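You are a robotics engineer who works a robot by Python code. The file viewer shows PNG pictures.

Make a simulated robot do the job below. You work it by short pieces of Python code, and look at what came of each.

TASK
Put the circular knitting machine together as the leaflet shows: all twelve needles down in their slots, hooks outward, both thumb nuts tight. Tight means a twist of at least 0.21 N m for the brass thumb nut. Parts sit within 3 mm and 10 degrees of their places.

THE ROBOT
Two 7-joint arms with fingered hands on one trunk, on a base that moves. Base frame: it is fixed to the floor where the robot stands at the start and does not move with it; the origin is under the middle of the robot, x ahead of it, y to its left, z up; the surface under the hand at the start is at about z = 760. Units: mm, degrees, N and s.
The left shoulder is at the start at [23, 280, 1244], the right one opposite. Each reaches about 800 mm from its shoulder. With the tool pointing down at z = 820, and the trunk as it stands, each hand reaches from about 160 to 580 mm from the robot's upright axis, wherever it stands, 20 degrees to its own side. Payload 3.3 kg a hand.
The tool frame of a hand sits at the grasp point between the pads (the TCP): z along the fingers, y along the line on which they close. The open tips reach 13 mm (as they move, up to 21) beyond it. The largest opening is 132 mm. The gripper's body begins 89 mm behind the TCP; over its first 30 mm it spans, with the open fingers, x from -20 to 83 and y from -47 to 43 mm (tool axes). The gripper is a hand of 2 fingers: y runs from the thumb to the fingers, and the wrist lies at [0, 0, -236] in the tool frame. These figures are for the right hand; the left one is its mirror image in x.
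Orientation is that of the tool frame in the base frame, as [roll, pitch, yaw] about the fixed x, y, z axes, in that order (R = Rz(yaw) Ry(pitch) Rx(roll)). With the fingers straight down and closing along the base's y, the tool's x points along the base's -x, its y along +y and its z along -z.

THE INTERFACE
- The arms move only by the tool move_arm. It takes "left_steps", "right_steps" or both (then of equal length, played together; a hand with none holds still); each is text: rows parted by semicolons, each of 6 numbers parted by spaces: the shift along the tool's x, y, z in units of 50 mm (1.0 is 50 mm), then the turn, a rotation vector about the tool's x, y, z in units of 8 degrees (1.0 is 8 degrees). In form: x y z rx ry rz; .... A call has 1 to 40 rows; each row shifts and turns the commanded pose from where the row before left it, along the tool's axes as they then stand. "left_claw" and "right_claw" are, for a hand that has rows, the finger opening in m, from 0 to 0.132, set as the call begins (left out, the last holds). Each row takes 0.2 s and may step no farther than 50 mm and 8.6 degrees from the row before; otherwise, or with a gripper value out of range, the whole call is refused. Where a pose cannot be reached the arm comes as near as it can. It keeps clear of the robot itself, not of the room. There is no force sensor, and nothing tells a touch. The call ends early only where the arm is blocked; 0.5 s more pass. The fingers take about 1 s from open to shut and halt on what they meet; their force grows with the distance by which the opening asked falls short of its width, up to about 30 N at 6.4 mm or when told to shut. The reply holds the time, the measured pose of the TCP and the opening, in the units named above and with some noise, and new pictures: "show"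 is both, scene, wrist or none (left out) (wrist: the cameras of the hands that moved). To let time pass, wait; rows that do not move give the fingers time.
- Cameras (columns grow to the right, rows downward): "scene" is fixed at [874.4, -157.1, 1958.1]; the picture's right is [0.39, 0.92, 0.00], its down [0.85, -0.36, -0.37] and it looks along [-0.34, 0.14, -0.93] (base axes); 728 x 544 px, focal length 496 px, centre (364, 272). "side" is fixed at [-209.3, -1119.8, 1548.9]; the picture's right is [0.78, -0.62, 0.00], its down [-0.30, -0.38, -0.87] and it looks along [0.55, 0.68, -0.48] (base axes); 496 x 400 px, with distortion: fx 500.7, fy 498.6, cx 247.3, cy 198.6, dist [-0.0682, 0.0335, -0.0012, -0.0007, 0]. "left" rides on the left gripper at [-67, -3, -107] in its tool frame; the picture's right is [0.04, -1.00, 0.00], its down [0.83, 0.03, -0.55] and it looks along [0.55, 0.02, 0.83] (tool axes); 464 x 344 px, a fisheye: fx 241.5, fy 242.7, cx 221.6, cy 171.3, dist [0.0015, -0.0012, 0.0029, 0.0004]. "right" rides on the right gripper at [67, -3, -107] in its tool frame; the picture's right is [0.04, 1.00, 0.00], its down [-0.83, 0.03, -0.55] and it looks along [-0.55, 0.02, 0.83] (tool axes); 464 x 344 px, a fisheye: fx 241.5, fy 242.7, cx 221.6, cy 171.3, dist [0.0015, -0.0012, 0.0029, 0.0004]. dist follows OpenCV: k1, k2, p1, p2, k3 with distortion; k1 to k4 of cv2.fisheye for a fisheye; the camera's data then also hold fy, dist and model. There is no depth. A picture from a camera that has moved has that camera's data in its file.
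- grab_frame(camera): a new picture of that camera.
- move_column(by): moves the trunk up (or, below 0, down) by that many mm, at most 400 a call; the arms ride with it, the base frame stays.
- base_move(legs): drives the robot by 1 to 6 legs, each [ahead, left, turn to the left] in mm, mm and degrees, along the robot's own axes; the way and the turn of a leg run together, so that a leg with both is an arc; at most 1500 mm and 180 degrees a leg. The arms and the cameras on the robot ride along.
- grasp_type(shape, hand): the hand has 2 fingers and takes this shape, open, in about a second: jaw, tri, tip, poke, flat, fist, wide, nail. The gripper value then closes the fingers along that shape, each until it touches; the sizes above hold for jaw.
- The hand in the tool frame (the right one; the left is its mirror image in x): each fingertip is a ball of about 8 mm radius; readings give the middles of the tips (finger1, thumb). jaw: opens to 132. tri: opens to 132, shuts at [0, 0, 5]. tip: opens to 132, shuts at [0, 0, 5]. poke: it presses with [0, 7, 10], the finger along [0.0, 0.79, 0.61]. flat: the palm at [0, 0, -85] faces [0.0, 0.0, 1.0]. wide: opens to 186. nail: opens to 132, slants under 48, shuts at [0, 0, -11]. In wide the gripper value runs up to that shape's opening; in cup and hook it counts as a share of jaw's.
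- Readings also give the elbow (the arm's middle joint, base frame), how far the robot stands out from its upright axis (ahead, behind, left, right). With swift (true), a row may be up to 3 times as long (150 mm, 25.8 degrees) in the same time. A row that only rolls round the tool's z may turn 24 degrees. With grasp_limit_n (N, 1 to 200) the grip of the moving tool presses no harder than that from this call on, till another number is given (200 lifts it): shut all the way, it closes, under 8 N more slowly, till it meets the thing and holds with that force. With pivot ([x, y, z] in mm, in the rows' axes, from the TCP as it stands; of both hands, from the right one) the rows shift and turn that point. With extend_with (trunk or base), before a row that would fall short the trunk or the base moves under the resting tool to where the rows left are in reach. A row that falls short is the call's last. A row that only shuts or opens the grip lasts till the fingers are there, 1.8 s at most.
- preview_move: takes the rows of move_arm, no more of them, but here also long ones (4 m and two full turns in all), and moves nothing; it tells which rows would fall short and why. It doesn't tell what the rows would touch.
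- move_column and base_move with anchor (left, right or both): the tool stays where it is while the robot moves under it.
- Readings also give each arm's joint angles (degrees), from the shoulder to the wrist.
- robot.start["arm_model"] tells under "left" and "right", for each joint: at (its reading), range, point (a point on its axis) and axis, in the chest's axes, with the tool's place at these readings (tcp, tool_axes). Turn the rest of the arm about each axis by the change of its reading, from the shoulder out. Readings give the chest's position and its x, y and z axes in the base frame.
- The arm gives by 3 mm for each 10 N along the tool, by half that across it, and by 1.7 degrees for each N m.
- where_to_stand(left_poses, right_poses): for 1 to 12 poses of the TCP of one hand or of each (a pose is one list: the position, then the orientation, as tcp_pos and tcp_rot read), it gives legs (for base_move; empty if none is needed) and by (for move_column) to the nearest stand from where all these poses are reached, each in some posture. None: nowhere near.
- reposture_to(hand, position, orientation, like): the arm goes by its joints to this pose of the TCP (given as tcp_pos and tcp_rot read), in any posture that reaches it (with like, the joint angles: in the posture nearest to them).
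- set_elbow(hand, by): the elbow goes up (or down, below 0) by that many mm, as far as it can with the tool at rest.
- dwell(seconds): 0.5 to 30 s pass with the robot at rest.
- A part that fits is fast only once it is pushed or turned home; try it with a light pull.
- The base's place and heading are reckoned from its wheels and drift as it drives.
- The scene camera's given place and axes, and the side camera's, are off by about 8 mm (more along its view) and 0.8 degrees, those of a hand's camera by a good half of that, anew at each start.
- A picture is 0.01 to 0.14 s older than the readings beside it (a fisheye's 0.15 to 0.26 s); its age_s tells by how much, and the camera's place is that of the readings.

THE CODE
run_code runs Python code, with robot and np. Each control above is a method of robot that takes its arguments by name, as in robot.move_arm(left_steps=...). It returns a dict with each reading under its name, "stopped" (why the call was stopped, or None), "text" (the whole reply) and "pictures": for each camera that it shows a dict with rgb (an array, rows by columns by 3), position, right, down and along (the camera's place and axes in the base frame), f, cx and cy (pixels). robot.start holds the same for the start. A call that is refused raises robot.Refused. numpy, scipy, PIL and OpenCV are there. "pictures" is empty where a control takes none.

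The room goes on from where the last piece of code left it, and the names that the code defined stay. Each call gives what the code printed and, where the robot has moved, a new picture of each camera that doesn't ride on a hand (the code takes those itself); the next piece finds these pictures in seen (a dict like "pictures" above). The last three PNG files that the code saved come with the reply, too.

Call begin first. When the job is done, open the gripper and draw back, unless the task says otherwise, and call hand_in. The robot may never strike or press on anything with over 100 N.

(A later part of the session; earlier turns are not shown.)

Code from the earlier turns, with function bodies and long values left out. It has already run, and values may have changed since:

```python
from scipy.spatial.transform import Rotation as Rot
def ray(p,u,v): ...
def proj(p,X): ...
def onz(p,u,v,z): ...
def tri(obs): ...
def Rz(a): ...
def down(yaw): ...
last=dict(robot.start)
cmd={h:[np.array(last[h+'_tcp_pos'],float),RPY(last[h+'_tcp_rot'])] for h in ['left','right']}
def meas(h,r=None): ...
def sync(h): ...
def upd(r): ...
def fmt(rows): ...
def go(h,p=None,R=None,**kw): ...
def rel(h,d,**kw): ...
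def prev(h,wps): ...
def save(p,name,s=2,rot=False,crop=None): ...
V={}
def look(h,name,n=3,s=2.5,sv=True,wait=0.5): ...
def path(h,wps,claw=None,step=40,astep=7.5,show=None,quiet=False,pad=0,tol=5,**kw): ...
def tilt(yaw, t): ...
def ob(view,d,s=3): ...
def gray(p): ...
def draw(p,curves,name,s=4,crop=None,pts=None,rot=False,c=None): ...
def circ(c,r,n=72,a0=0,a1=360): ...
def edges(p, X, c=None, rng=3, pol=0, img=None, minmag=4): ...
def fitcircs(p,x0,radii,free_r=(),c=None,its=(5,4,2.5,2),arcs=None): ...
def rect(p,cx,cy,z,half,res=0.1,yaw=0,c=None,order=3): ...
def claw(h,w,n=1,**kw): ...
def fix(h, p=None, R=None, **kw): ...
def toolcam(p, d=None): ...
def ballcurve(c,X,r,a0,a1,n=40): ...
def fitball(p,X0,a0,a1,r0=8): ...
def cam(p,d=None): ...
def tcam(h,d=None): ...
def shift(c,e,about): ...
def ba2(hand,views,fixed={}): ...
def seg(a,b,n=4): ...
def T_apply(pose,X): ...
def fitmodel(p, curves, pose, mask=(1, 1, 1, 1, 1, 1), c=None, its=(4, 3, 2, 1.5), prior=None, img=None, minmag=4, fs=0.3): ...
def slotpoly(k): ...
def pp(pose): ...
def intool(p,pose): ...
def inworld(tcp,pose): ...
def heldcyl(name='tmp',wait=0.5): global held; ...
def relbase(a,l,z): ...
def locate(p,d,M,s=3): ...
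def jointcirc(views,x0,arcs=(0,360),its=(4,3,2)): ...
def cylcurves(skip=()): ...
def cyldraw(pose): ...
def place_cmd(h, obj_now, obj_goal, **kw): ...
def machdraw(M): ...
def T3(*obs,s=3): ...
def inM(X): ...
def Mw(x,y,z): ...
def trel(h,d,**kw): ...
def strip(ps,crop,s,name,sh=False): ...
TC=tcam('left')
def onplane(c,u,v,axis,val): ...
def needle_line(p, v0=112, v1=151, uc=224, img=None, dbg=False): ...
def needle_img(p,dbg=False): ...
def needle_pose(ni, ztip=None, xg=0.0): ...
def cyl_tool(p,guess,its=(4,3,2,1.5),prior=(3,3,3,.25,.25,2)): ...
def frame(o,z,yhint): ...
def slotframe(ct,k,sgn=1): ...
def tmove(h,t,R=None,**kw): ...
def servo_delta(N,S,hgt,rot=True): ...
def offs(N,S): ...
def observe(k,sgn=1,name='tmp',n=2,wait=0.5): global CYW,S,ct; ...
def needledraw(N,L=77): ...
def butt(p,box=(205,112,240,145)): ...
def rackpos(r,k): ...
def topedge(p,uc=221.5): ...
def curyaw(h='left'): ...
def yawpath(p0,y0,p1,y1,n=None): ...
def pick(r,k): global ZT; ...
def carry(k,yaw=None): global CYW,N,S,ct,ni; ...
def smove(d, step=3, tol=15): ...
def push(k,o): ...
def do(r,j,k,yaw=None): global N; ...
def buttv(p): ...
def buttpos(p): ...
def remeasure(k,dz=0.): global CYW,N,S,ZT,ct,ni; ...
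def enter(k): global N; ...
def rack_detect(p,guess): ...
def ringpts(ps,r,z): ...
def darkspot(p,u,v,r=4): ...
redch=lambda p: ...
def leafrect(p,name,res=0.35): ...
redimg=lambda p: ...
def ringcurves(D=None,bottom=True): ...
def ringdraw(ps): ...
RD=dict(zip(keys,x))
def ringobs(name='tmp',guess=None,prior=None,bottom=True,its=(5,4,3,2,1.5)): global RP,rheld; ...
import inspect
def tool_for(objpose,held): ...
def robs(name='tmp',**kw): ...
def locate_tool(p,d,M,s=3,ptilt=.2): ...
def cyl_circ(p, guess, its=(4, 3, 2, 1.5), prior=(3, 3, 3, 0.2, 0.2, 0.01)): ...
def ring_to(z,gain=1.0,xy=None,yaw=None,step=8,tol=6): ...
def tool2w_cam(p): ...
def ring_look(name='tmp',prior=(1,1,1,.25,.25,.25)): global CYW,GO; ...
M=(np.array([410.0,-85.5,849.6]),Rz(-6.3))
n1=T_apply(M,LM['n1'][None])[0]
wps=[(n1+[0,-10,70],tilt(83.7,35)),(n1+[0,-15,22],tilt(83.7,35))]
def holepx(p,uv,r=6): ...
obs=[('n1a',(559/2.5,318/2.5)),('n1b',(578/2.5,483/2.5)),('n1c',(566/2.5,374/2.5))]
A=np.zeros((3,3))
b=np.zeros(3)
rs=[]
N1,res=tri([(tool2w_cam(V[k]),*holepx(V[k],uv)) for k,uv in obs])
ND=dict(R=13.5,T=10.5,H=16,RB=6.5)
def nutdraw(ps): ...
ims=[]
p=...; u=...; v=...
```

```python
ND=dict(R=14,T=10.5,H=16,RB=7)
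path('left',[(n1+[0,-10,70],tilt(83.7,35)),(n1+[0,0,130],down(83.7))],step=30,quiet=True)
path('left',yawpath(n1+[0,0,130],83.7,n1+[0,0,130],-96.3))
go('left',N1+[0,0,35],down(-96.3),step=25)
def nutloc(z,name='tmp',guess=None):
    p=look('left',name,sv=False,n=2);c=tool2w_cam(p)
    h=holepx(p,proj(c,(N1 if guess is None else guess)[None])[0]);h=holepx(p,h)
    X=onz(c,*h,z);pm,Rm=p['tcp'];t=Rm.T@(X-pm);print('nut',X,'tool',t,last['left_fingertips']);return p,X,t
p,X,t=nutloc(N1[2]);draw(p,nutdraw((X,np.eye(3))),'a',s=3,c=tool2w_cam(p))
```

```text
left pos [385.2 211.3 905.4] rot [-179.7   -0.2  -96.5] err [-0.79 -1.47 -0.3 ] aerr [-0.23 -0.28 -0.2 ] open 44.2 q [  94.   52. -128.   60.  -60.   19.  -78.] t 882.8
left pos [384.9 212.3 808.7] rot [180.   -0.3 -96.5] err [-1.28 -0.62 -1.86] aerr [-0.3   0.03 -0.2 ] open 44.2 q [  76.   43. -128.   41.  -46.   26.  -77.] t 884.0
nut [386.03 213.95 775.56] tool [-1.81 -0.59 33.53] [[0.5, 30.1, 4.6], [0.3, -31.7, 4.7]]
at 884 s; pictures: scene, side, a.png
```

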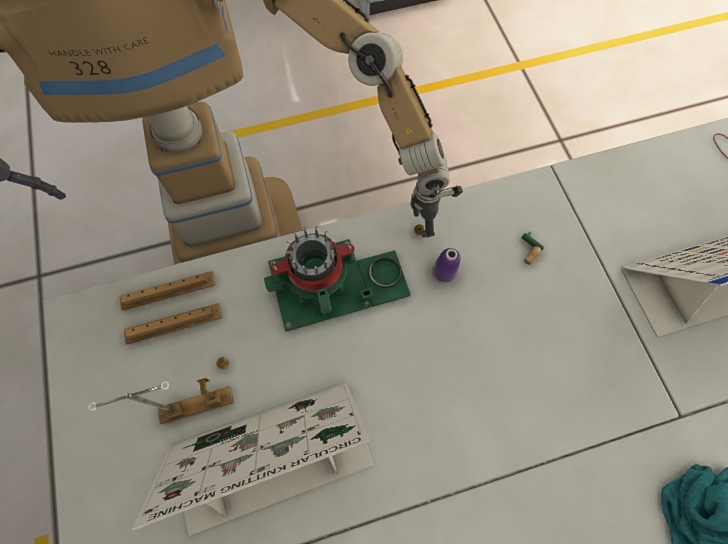

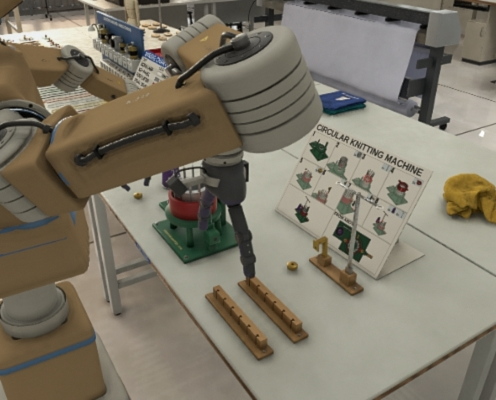

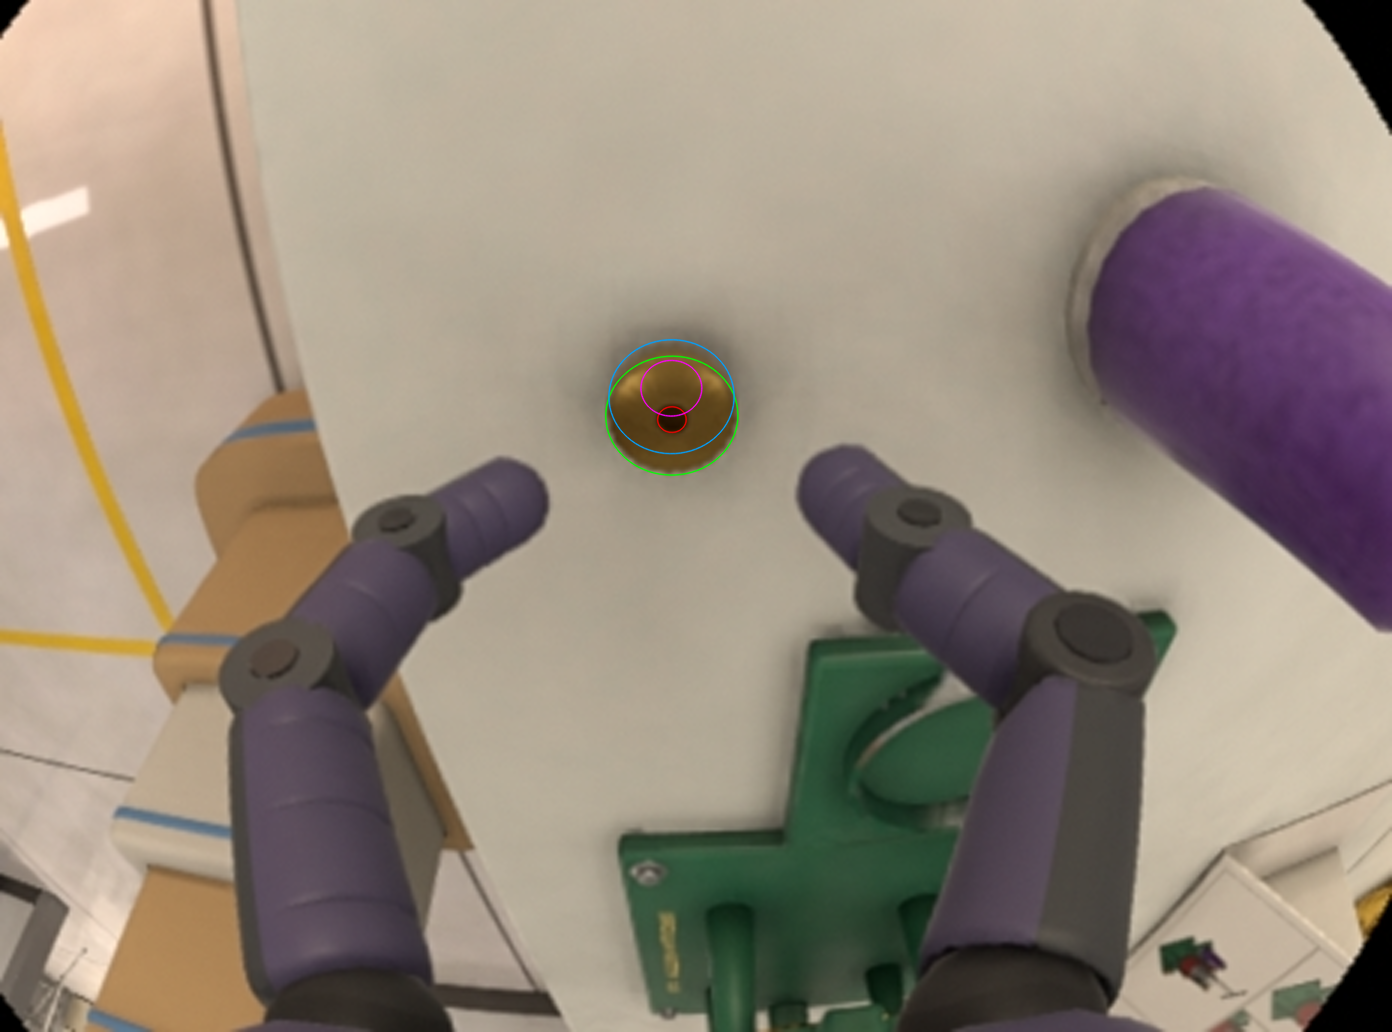

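```python
N1=np.array([386.1,213.4,775.3])
fix('left',N1+[0,0,14],down(-96.3),step=10)
p,X,t=nutloc(N1[2])
trel('left',[t[0]*.7,(t[1]+.5)*.7,t[2]+0.6],step=4)
p,X,t=nutloc(N1[2]);draw(p,nutdraw((X,np.eye(3))),'a',s=8,crop=(150,110,300,220),c=tool2w_cam(p))
```

```text
left pos [386.8 214.2 789.3] rot [179.8   0.3 -96.3] err [ 0.7  0.8 -0. ] aerr [0.32 0.17 0.  ] open 44.2 q [  71.   38. -130.   32.  -43.   31.  -77.] t 885.2
nut [387.13 213.14 775.3 ] tool [ 0.92 -0.28 13.99] [[0.5, 30.1, 4.6], [0.3, -31.7, 4.7]]
left pos [386.3 213.9 775.6] rot [179.9   0.3 -96.3] err [0.43 1.12 0.89] aerr [0.31 0.07 0.  ] open 44.2 q [  67.   35. -132.   25.  -41.   35.  -75.] t 887.6
nut [386.13 214.42 775.3 ] tool [-0.31  0.1   0.3 ] [[0.5, 30.1, 4.6], [0.3, -31.7, 4.7]]
at 888 s; pictures: scene, side, a.png
```

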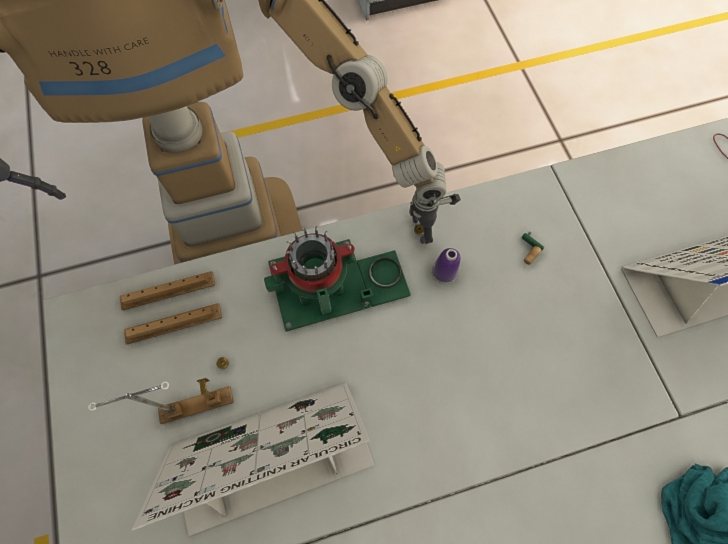

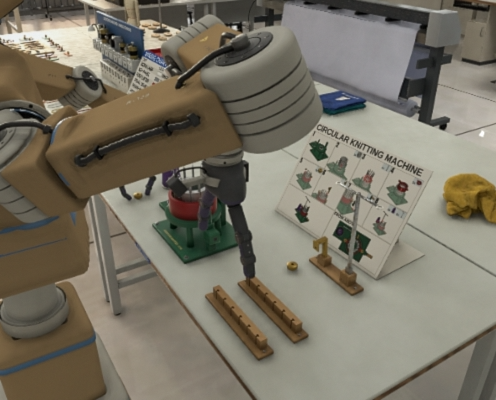

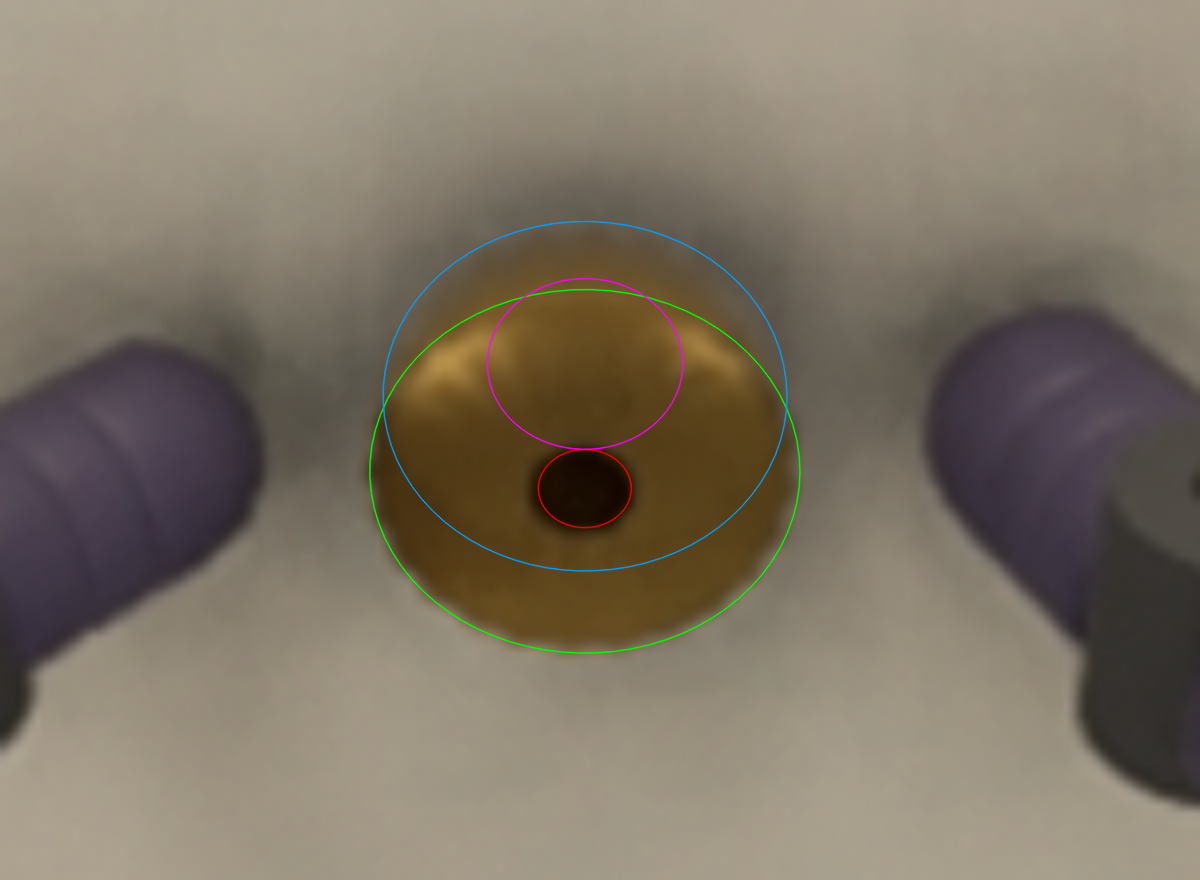

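```python
p0=p
claw('left',33,2)
claw('left',0,1,grasp_limit_n=5)
p1,X,t=nutloc(N1[2])
claw('left',0,2,grasp_limit_n=15)
p2,X,t=nutloc(N1[2])
rel('left',[0,0,20],step=6)
p3=look('left','tmp',sv=False,n=2)
print(last['left_opening'],last['left_fingertips'])
strip([p0,p1,p2,p3],(178,125,268,205),4,'a')
```

```text
open 33.2 [[1.0, 24.3, 5.0], [0.1, -25.3, 5.0]]  
open 23.9 [[0.0, 20.8, 5.5], [-0.2, -20.3, 5.0]]  
nut [386.34 214.32 775.3 ] tool [-0.23 -0.12  0.1 ] [[0.0, 20.8, 5.5], [0.1, -20.2, 4.0]]
open 22.2 [[0.8, 18.7, 4.4], [-0.2, -18.7, 4.7]]  
nut [386.03 214.39 775.3 ] tool [-0.27  0.2   0.1 ] [[0.8, 18.7, 4.4], [-0.2, -18.7, 4.7]]
left pos [386.2 212.  795.6] rot [180.    0.5 -96.5] err [ 0.33 -0.78  0.89] aerr [ 0.5  -0.06 -0.2 ] open 22.0 q [  72.   40. -127.   35.  -46.   27.  -78.] t 893.0
22.0 [[0.8, 18.7, 4.4], [-0.2, -18.7, 4.7]]
at 894 s; pictures: scene, side, a.png
```

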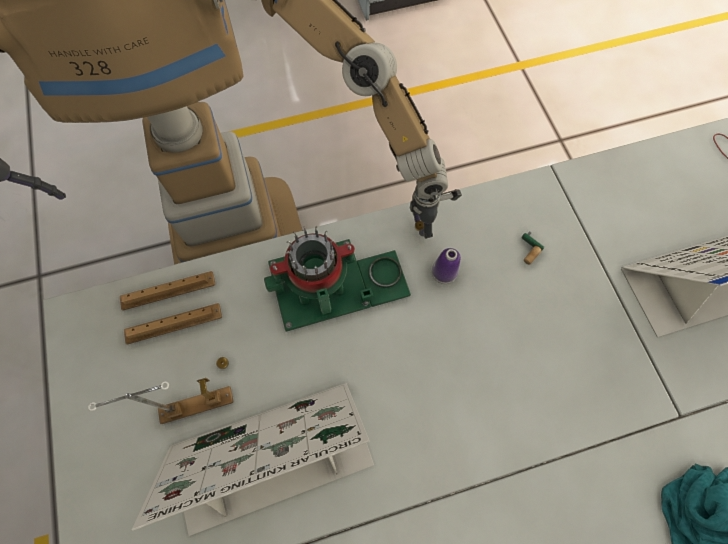

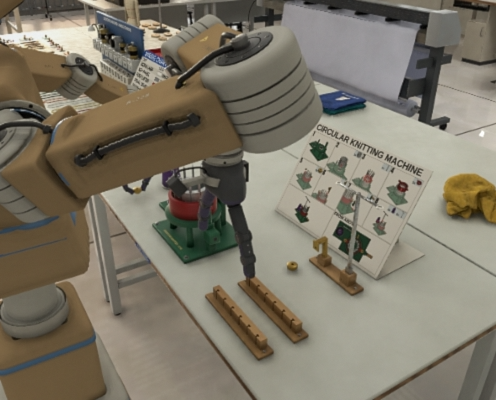

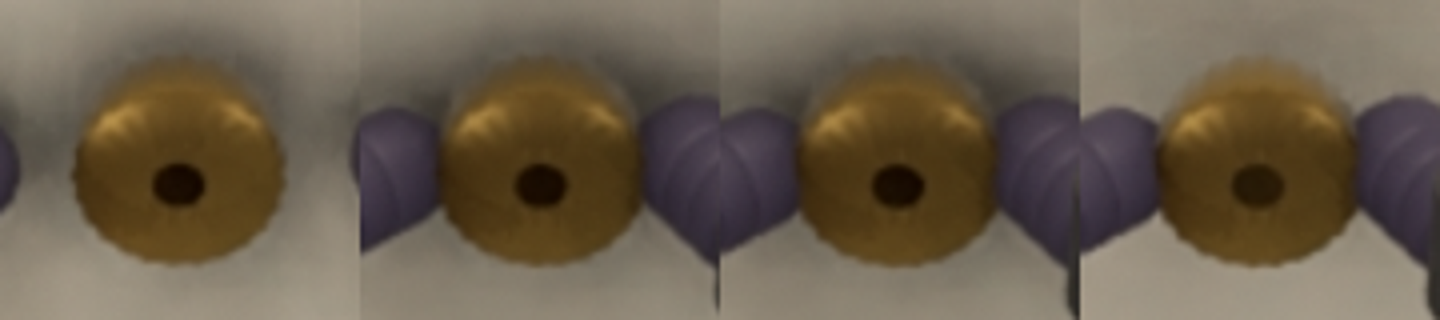

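```python
NT=np.array([-0.27,0.2,0.1]);HP0=holepx(p3,(222.5,171.5));print(HP0)
ST=T_apply(M,np.array([[0,87.15,64.5]]))[0];print(ST)
path('left',[(N1+[0,0,200],down(-96.3)),(ST+[0,30,75],down(-96.3)),(ST+[0,0,65],down(-96.3))],step=25)
p=look('left','s1',sv=False)
c=tool2w_cam(p)
draw(p,[circ(ST,3),circ(ST-[0,0,11],3)],'a',s=3,c=c)
print(holepx(p,HP0))
```

```text
[221.64 171.01]
[419.56   1.12 914.1 ]
left pos [420.5  -0.2 978.8] rot [179.7   0.4 -96.5] err [ 0.94 -1.32 -0.3 ] aerr [ 0.43  0.25 -0.2 ] open 22.0 q [ 103.   31. -119.   73.  -72.   16.  -48.] t 898.2
[221.97 170.97]
at 899 s; pictures: scene, side, a.png
```

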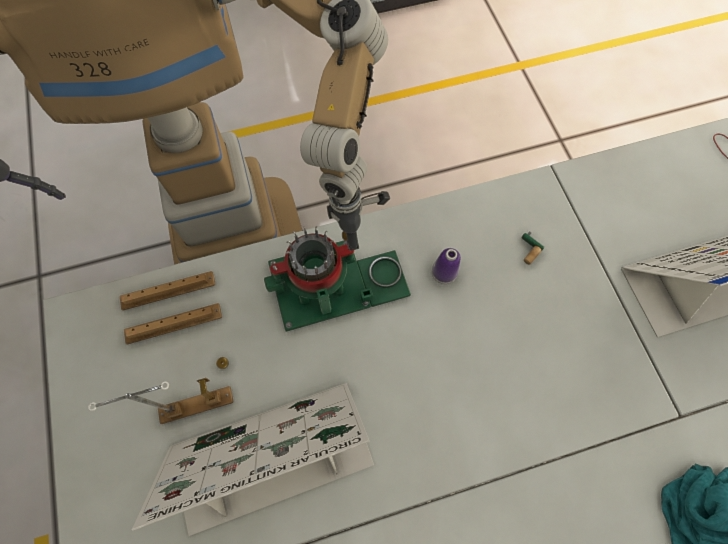

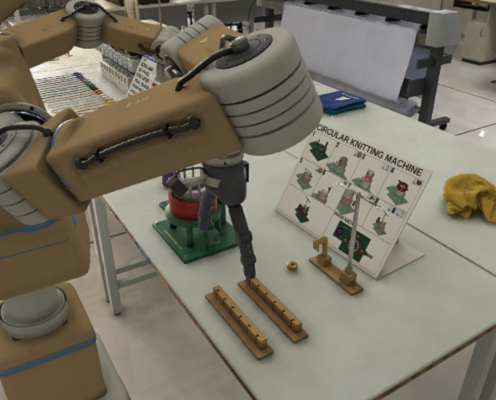

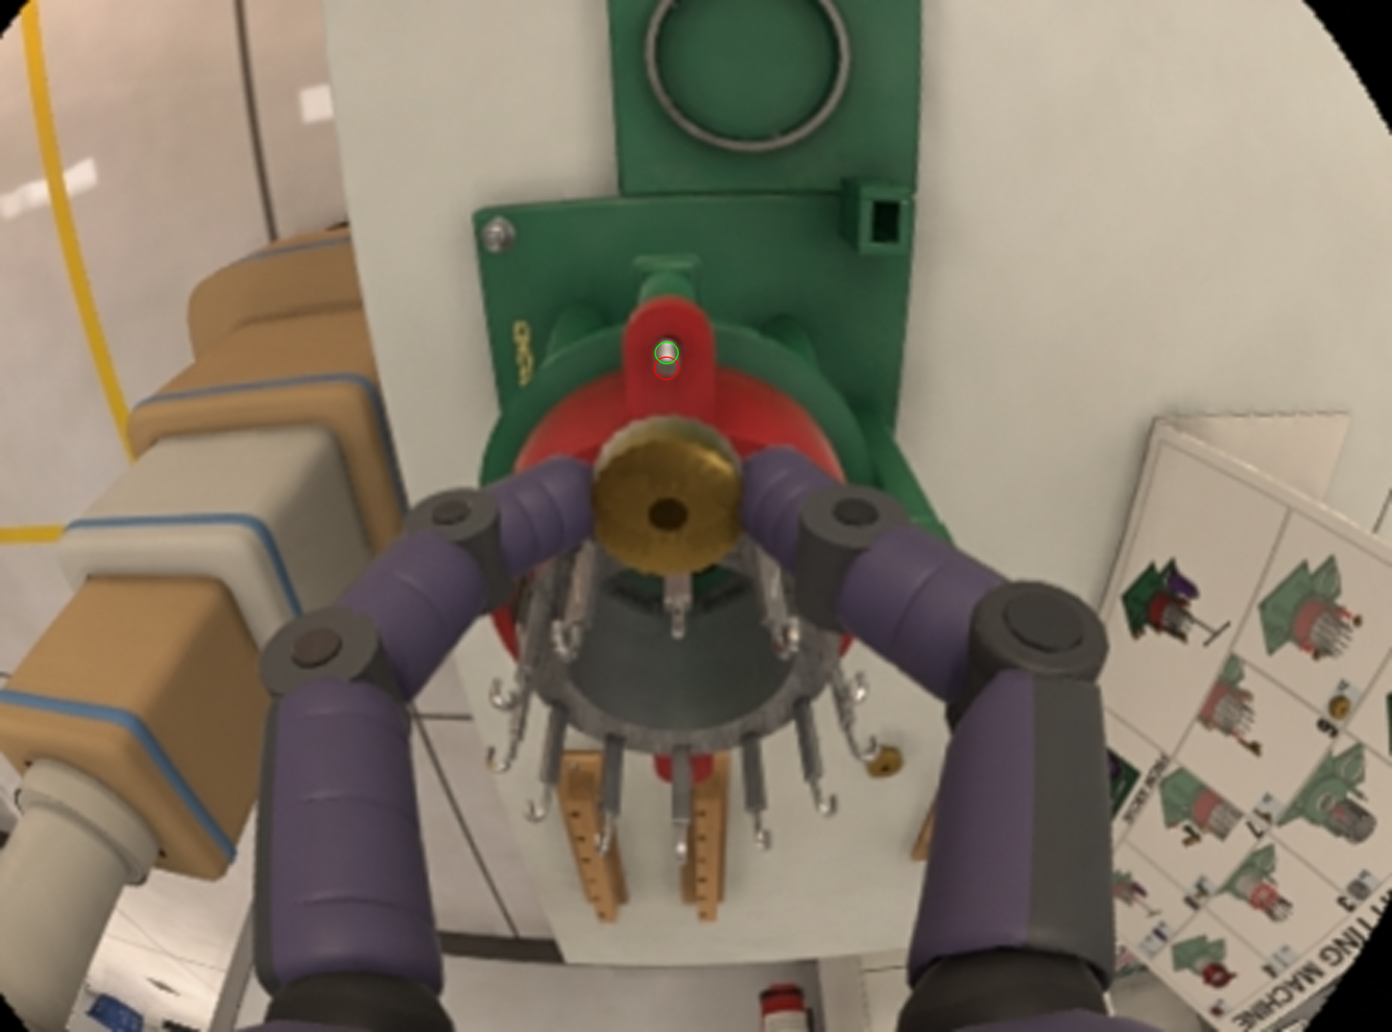

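```python
print(RD)
ZL=903.6
def lugcurves(sg=1): return [(circ([0,0,0],RD['LE'],24,20*sg,160*sg),0)]
def redimg(p):
    a=p['rgb'].astype(float);return (a[...,0]-a[...,1])*0.7
def lugfit(p,g,sg=1,cs=None):
    c=tool2w_cam(p)
    ps,e,n=fitmodel(p,cs or lugcurves(sg),(np.r_[g[:2],ZL],M[1]),mask=(1,1,0,0,0,0),c=c,img=redimg(p),its=(4,3,2),minmag=4)
    return ps[0],e,n
go('left',ST+[0,0,47],step=10)
p=look('left','s2',sv=False);c=tool2w_cam(p)
L,e,n=lugfit(p,ST);print(L,e,n)
u,v=proj(c,ST[None])[0].astype(int);crop=(u-30,v-35,u+30,v+25)
a=draw(p,[],None,s=11,crop=crop,c=c)
b=draw(p,[circ(ST,3),circ(ST-[0,0,10.5],3),circ(L,RD['LE'])],None,s=11,crop=crop,c=c)
save(np.hstack([a,b]),'a',1);print(crop)
```

```text
{'RO': np.float64(63.16304321659121), 'RI': np.float64(56.29559878042994), 'LW': np.float64(11.964820281921469), 'LE': np.float64(11.682232496468048), 'HR': np.float64(3.184571310465155), 'RH': np.float64(51.030359340361116)}
left pos [421.6   0.7 959.7] rot [179.6   0.4 -96.5] err [ 2.04 -0.42 -1.4 ] aerr [ 0.44  0.35 -0.2 ] open 22.0 q [ 100.   31. -119.   72.  -70.   15.  -48.] t 899.5
[422.23   6.5  903.6 ] 0.08098596661614463 25
(np.int64(189), np.int64(98), np.int64(249), np.int64(158))
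at 900 s; pictures: scene, side, a.png
```

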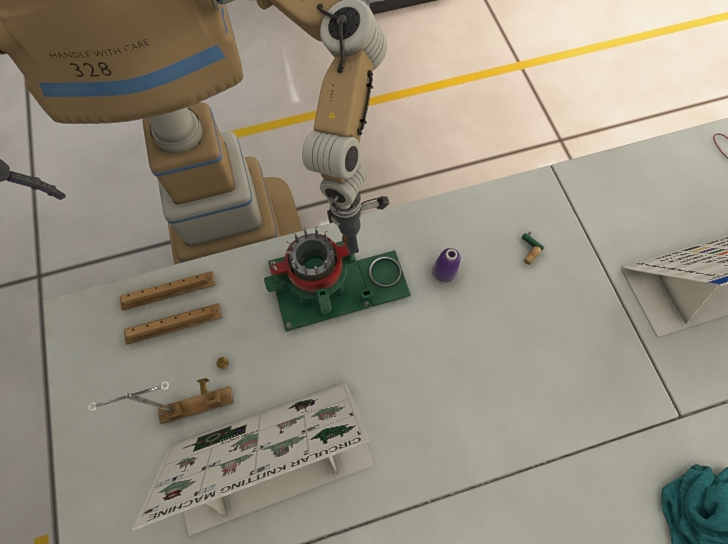

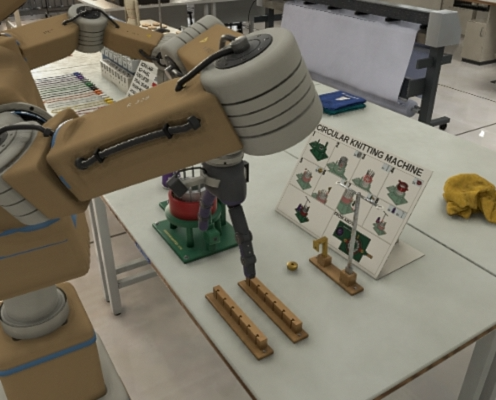

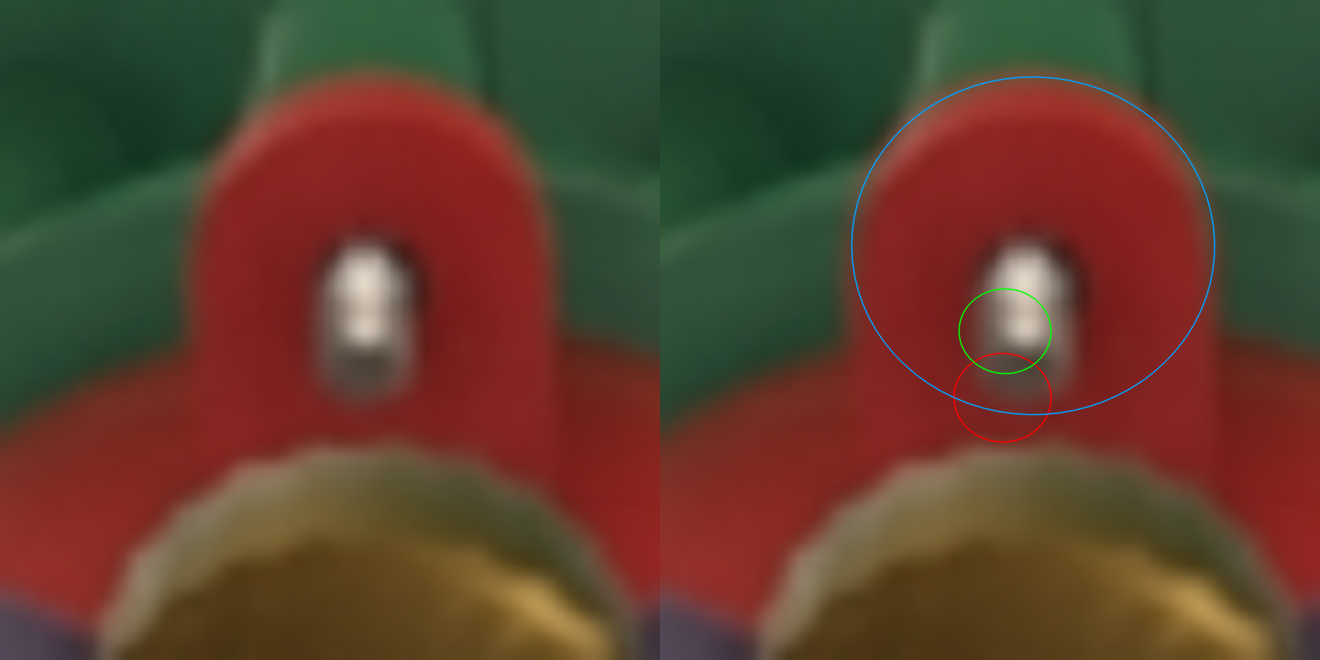

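```python
def studfit(p,g,rs=3.0):
    c=tool2w_cam(p)
    d=g-c['position'];az=np.degrees(np.arctan2(d[1],d[0]));R=Rz(az)
    cs=[(circ([0,0,0],rs,12,-80,80)@R.T,0)]+[(seg([0,s*rs,-1],[0,s*rs,-6],6)@R.T,0) for s in (1,-1)]
    ps,e,n=fitmodel(p,cs,(g,np.eye(3)),mask=(1,1,0,0,0,0),c=c,img=redimg(p),its=(3,3,2,2),minmag=3)
    return ps[0],proj(c,ps[0][None])[0],e,n
G=ST+[1.4,2.2,0]
views=[p];
for yw in (38,-38,0,38,-38,0):
    go('left',ST+[0,1,47],down(-96.3+yw),quiet=True)
    views.append(look('left','tmp',sv=False,n=2))
ob=[];ims=[]
for q in views:
    X,uv,e,n=studfit(q,G);print(X,uv,round(e,2),n,q['tcp'][0]);c=tool2w_cam(q);ob.append((c,*uv))
    u,v=uv.astype(int);ims.append(draw(q,[circ(X,3),circ(X-[0,0,10.5],3)],None,s=6,crop=(u-17,v-25,u+17,v+15),c=c))
save(np.hstack(ims),'a',1)
S1,res=tri(ob);print(S1,np.round(res,2))
```

```text
[421.33   3.8  914.1 ] [221.61 129.75] 0.12 25 [421.8   0.3 959.8]
[419.47   1.96 914.1 ] [222.29 130.57] 0.17 25 [421.   -0.3 959.8]
[422.27   3.91 914.1 ] [222.75 131.58] 0.12 25 [421.    2.5 959.8]
[420.88   2.92 914.1 ] [221.61 131.65] 0.14 25 [421.6   1.5 961. ]
[420.25   2.79 914.1 ] [222.45 131.16] 0.11 25 [421.1   1.5 961.3]
[421.48   2.5  914.1 ] [221.7  132.55] 0.28 23 [421.9   1.6 961.3]
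[420.78   2.57 914.1 ] [222.01 131.27] 0.08 25 [421.2   1.  961.4]
[420.69   1.62 910.73] [[-0.4   1.04]
 [ 1.29 -0.79]
 [ 0.81  1.6 ]
 [ 0.03 -0.26]
 [-0.29 -0.36]
 [ 0.15 -0.47]
 [ 0.09 -0.73]]
at 915 s; pictures: scene, side, a.png
```

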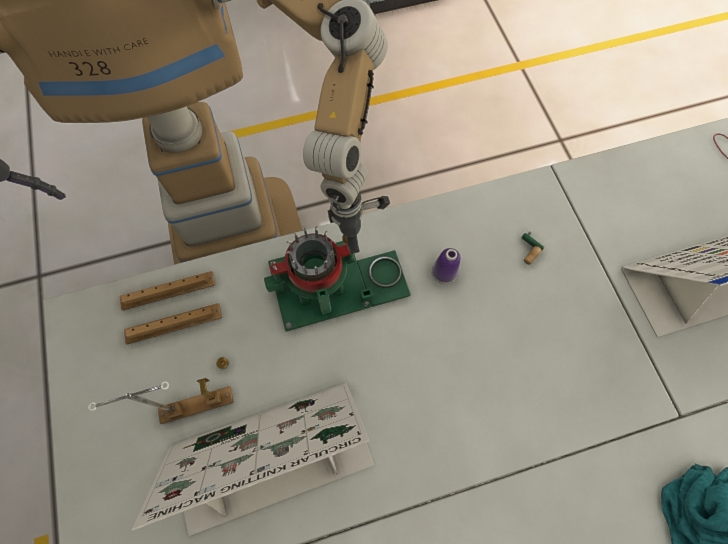

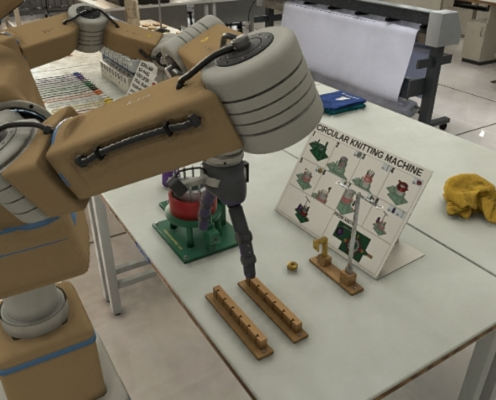

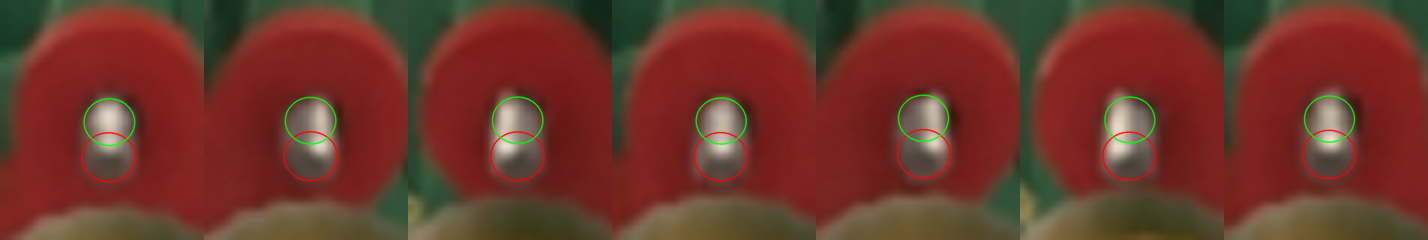

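```python
ZS=911.3;ZL=896.8
Y0=-96.3;SG=1
Rc=Rot.from_rotvec(np.radians([-0.42,-0.3,0.2])).as_matrix()
go('left',None,Rc@cmd['left'][1])
def nutobs(stud=True,name='tmp'):
    global G,LG
    p=look('left',name,sv=False,n=2);pm,Rm=p['tcp']
    NB=pm+Rm@(NT+[0,0,16])
    L,e,n=lugfit(p,LG,SG)
    s='boss %s lug-boss %s (%.2f,%d)'%(NB.round(2),(L-NB)[:2].round(2),e,n)
    X=None
    if stud:
        X,uv,e,n=studfit(p,np.r_[G[:2],ZS]);s+=' stud-boss %s stud-lug %s (%.2f,%d)'%((X-NB)[:2].round(2),(X-L)[:2].round(2),e,n)
    print(s,'hole',holepx(p,HP0).round(2),'tilt',np.degrees(Rm[:2,2]).round(2));return p,NB,L,X
G=np.array([420.7,1.7,ZS]);LG=G.copy()
for i in range(2):
    p,NB,L,X=nutobs();rel('left',np.r_[(X-NB)[:2]*.6,-1.5],quiet=True)
p,NB,L,X=nutobs()
```

```text
left pos [420.3   1.2 961. ] rot [-179.8    0.3  -96. ] err [ 0.74 -0.92 -0.1 ] aerr [0.7  0.07 0.1 ] open 22.0 q [ 100.   32. -119.   73.  -70.   14.  -48.] t 915.0
boss [420.19   1.44 944.9 ] lug-boss [0.21 1.69] (0.06,25) stud-boss [-0.34 -0.1 ] stud-lug [-0.56 -1.78] (0.15,25) hole [222.   170.98] tilt [0.22 0.18]
boss [419.99   1.64 942.8 ] lug-boss [0.59 1.84] (0.06,25) stud-boss [-0.05  0.29] stud-lug [-0.64 -1.55] (0.15,25) hole [222.07 170.97] tilt [0.22 0.18]
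boss [421.49   1.84 941.6 ] lug-boss [0.53 1.81] (0.06,25) stud-boss [-0.16  0.32] stud-lug [-0.69 -1.49] (0.18,23) hole [222.08 170.96] tilt [0.22 0.18]
at 918 s; pictures: scene, side
```

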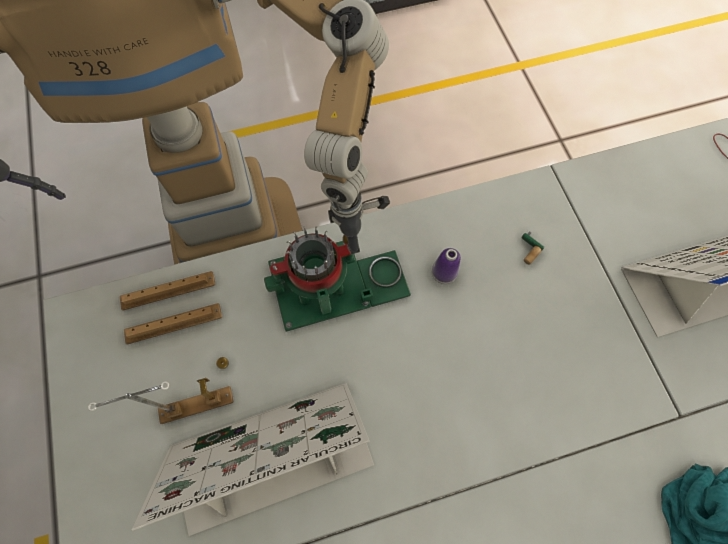

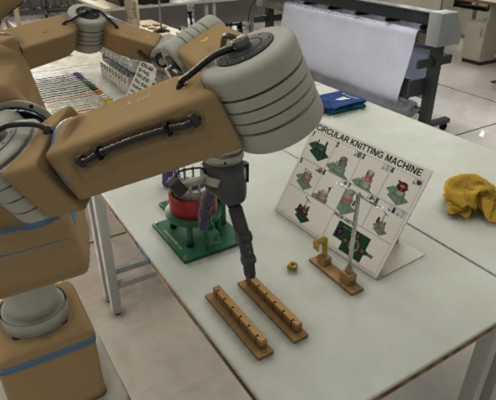

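```python
SLO=np.array([-0.63,-1.6]);LG=L.copy()
def nutstep(z,gain=.5,step=5,tol=8):
    global p,NB,L,X,LG
    d=(L-NB)[:2]+SLO
    rel('left',np.r_[d*gain,z-NB[2]],quiet=True,step=step,tol=tol)
    p,NB,L,X=nutobs(False);LG=L.copy()
    print('    off',((L-NB)[:2]+SLO).round(2),'lag',(meas('left')[0]-cmd['left'][0]).round(1))
    return p
ps_=[nutstep(z) for z in (930,921,917)]
strip(ps_,(178,120,268,205),5,'a')
```

```text
boss [420.99   1.14 930.5 ] lug-boss [0.44 1.85] (0.05,25) hole [222.61 171.01] tilt [0.22 0.18]
    off [-0.19  0.25] lag [ 1.8 -1.5  0.1]
boss [419.19   2.04 920.1 ] lug-boss [1.2  1.58] (0.04,25) hole [222.75 171.01] tilt [0.22 0.18]
    off [ 0.57 -0.02] lag [ 0.1 -0.8 -0.8]
boss [420.89   0.84 917.6 ] lug-boss [0.46 1.74] (0.06,25) hole [222.77 170.99] tilt [0.22 0.18]
    off [-0.17  0.14] lag [ 1.5 -2.  -0.2]
at 922 s; pictures: scene, side, a.png
```

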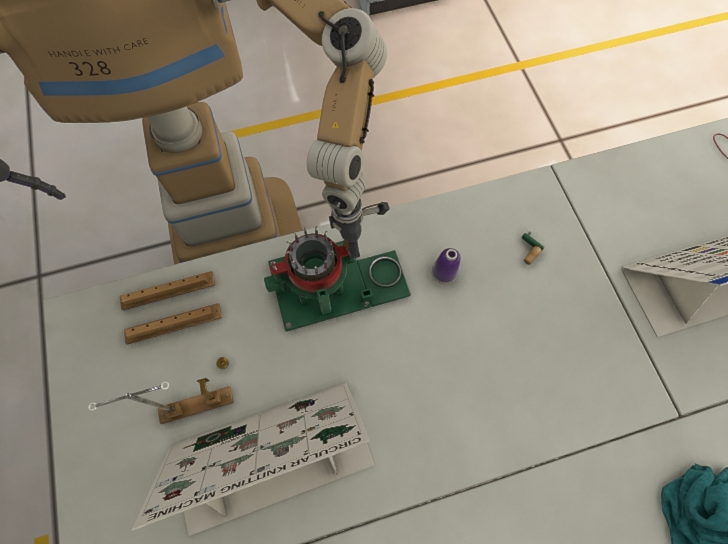

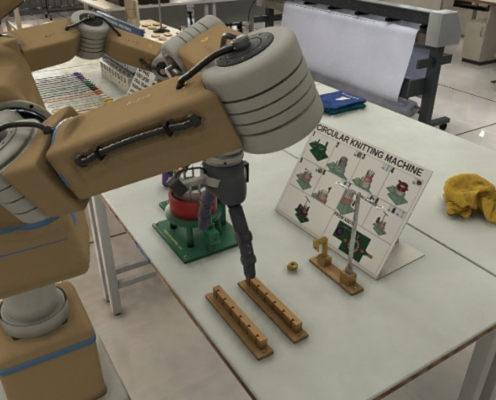

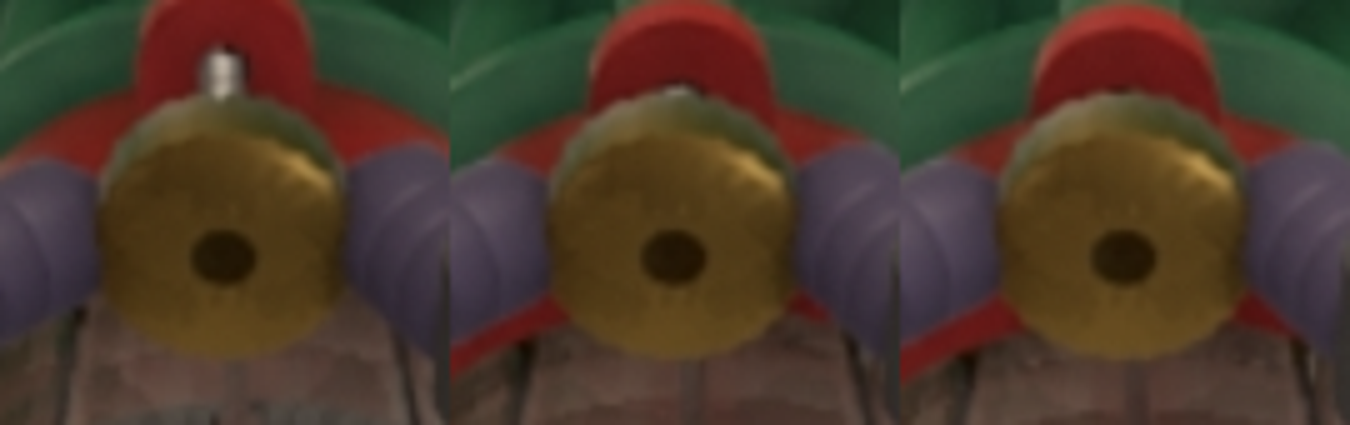

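```python
def nutobs(stud=True,name='tmp'):
    global G,LG,NT,HP0
    p=look('left',name,sv=False,n=2);pm,Rm=p['tcp']
    HP0=holepx(p,HP0);NT=onz(TC,*HP0,NT[2])
    NB=pm+Rm@(NT+[0,0,16])
    L,e,n=lugfit(p,LG,SG)
    s='boss %s lug-boss %s (%.2f,%d)'%(NB.round(2),(L-NB)[:2].round(2),e,n)
    X=None
    if stud:
        X,uv,e,n=studfit(p,np.r_[G[:2],ZS]);s+=' stud-boss %s stud-lug %s (%.2f,%d)'%((X-NB)[:2].round(2),(X-L)[:2].round(2),e,n)
    print(s,'hole',HP0.round(2),NT.round(2),'tilt',np.degrees(Rm[:2,2]).round(2));return p,NB,L,X
p,NB,L,X=nutobs(False)
ps_=[nutstep(916,gain=.7)]
for i in range(4):
    ps_.append(nutstep(NB[2]-1.5,gain=.4,step=1))
strip(ps_,(188,120,258,205),4,'a')
```

```text
boss [421.03   0.75 917.6 ] lug-boss [0.31 1.81] (0.06,25) hole [222.71 171.04] [-0.19  0.06  0.1 ] tilt [0.22 0.18]
boss [420.66   2.67 916.7 ] lug-boss [0.57 0.92] (0.08,25) hole [222.57 171.01] [-0.21  0.12  0.1 ] tilt [0.22 0.18]
    off [-0.06 -0.68] lag [ 1.5 -0.2  0.5]
boss [419.42   1.46 914.2 ] lug-boss [0.37 1.92] (0.09,25) hole [222.69 171.02] [-0.2   0.07  0.1 ] tilt [0.22 0.18]
    off [-0.26  0.32] lag [ 0.2 -1.1 -0.5]
boss [420.9    0.79 912.4 ] lug-boss [0.83 1.34] (0.07,25) hole [222.45 171.01] [-0.22  0.19  0.1 ] tilt [0.22 0.18]
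    off [ 0.2  -0.26] lag [ 1.9 -2.  -0.8]
boss [420.13   3.4  910.5 ] lug-boss [1.   1.78] (0.04,25) hole [222.54 171.14] [-0.13  0.15  0.1 ] tilt [0.22 0.18]
    off [0.37 0.18] lag [ 1.   0.8 -1.2]
boss [420.77   2.42 909.2 ] lug-boss [0.64 1.48] (0.03,25) hole [222.21 171.14] [-0.14  0.31  0.1 ] tilt [0.22 0.18]
    off [ 0.01 -0.12] lag [ 1.7 -0.2 -1. ]
at 928 s; pictures: scene, side, a.png
```

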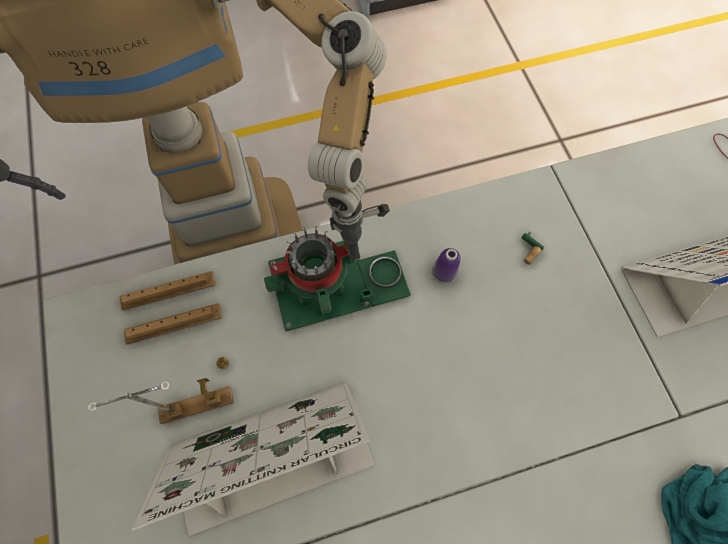

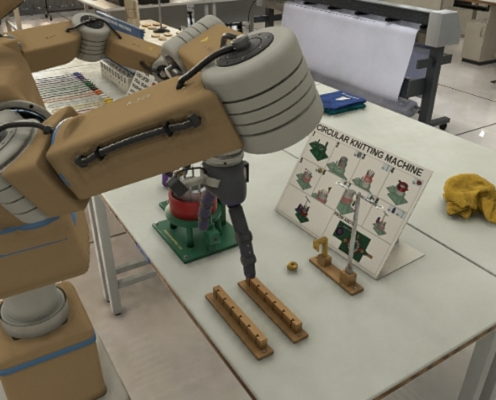

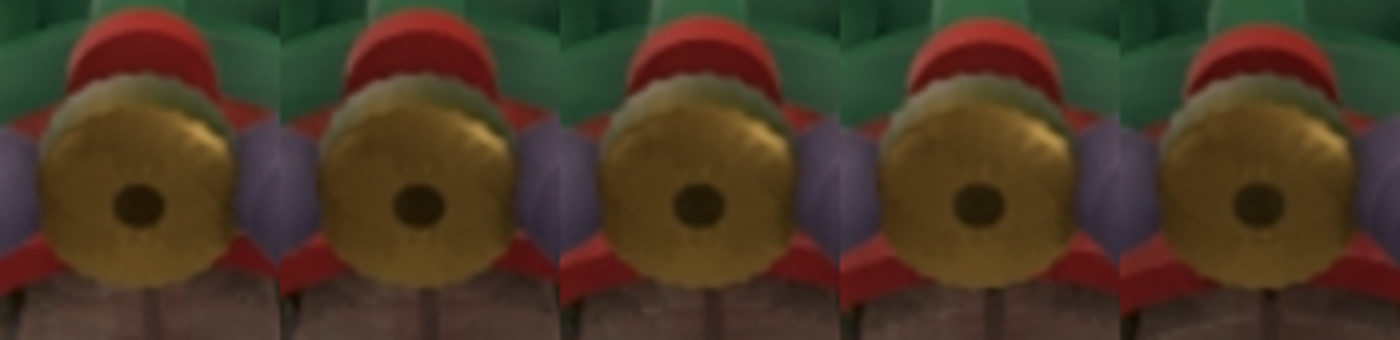

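```python
ps_=[]
for i in range(4):
    rel('left',[0,0,-1.3],quiet=True,step=1,tol=10);p,NB,L,X=nutobs(False);LG=L.copy();ps_.append(p)
    print('    off',((L-NB)[:2]+SLO).round(2),'lag',(meas('left')[0]-cmd['left'][0]).round(1))
strip(ps_,(188,120,258,205),5,'a')
```

```text
boss [421.06   2.97 908.6 ] lug-boss [0.62 1.31] (0.04,25) hole [222.21 171.23] [-0.08  0.31  0.1 ] tilt [0.22 0.18]
    off [-0.01 -0.29] lag [ 2.   0.4 -0.3]
boss [421.24   2.63 907.1 ] lug-boss [0.56 1.31] (0.03,25) hole [222.3  170.78] [-0.36  0.26  0.1 ] tilt [0.22 0.18]
    off [-0.07 -0.29] lag [ 2.1 -0.2 -0.5]
boss [420.96   1.57 905.7 ] lug-boss [0.59 1.92] (0.09,25) hole [222.5  171.36] [0.   0.17 0.1 ] tilt [0.12 0.19]
    off [-0.04  0.32] lag [ 1.8 -0.9 -0.6]
boss [420.92   1.44 905.4 ] lug-boss [0.6  2.08] (0.05,25) hole [222.78 171.52] [0.11 0.03 0.1 ] tilt [0.22 0.18]
    off [-0.03  0.48] lag [ 1.6 -0.9  0.4]
at 933 s; pictures: scene, side, a.png
```

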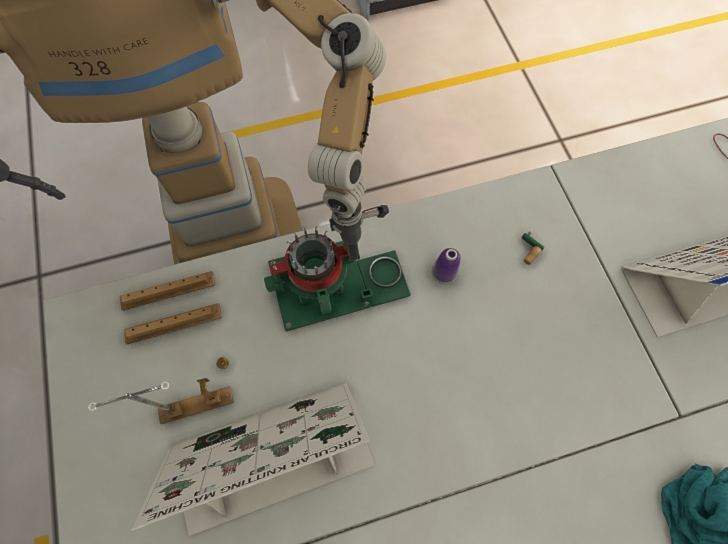

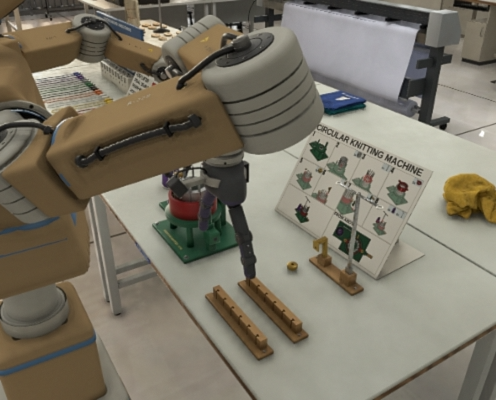

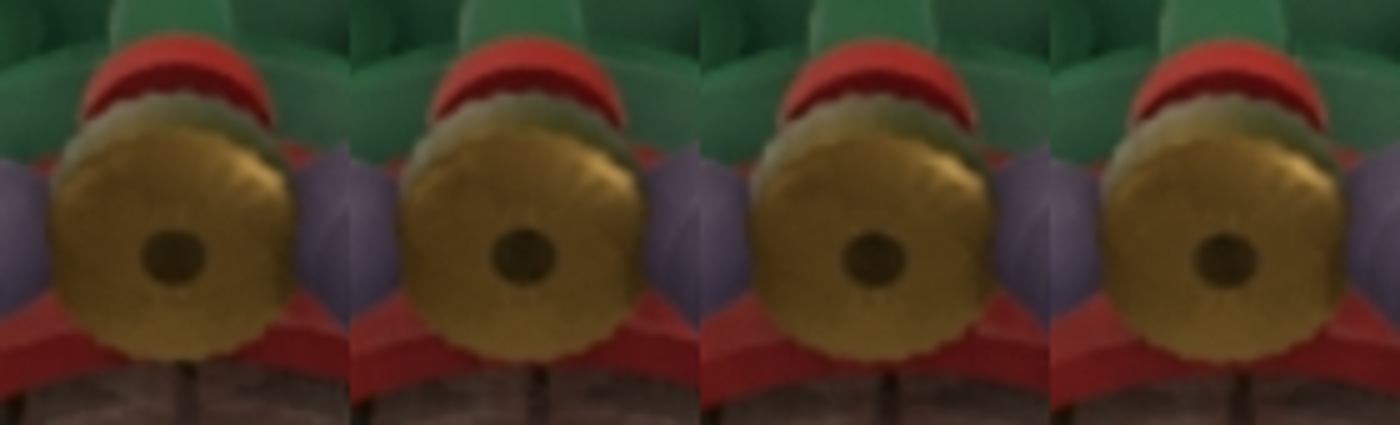

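```python
def twist(deg,dz=0,rate=8,**kw):
    # roll about the tool's z; deg>0 is clockwise seen from above (tool z points down)
    n=int(np.ceil(abs(deg)/rate));p0,R0=cmd['left']
    rows=[np.array([0,0,dz/n/50,0,0,deg/n/8])]*n
    r=upd(robot.move_arm(left_steps=fmt(rows),**kw))
    cmd['left']=[p0+R0@np.array([0,0,dz]),R0@Rz(deg)]
    pm,Rm=meas('left');e=np.degrees(Rot.from_matrix(cmd['left'][1].T@Rm).as_rotvec())
    print('twist',deg,'yaw',last['left_tcp_rot'][2],'err(tool)',e.round(2),'lag',(pm-cmd['left'][0]).round(1),'open',last['left_opening'],last['left_fingertips'],r['stopped'] or '')
    if r['stopped']: sync('left');raise RuntimeError
    return e
print([k for k in last if k.startswith('left')])
rel('left',[0,0,-1.0],quiet=True,step=1,tol=10);pa,NB,L,X=nutobs(False);print((meas('left')[0]-cmd['left'][0]).round(1))
twist(34,0.3)
pb=look('left','tmp',sv=False,n=2)
save(pb,'b',3);strip([pa,pb],(178,120,268,205),6,'a')
```

```text
['left_tcp_pos', 'left_tcp_rot', 'left_opening', 'left_shape', 'left_fingertips', 'left_joint angles', 'left_elbow', "left joints allow a turn about the tool's z of", 'left hand out of reach, approached as far as the arm can']
boss [420.58   0.37 903.3 ] lug-boss [0.72 3.04] (0.03,25) hole [222.77 171.97] [0.38 0.04 0.1 ] tilt [0.22 0.18]
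[ 1.3 -1.7 -0.7]
twist 34 yaw -130.0 err(tool) [-0.4  -0.33 -0.1 ] lag [ 1.1 -1.9 -0.9] open 22.9 [[0.8, 18.7, 4.4], [0.4, -19.8, 3.3]]
at 936 s; pictures: scene, side, b.png, a.png
```

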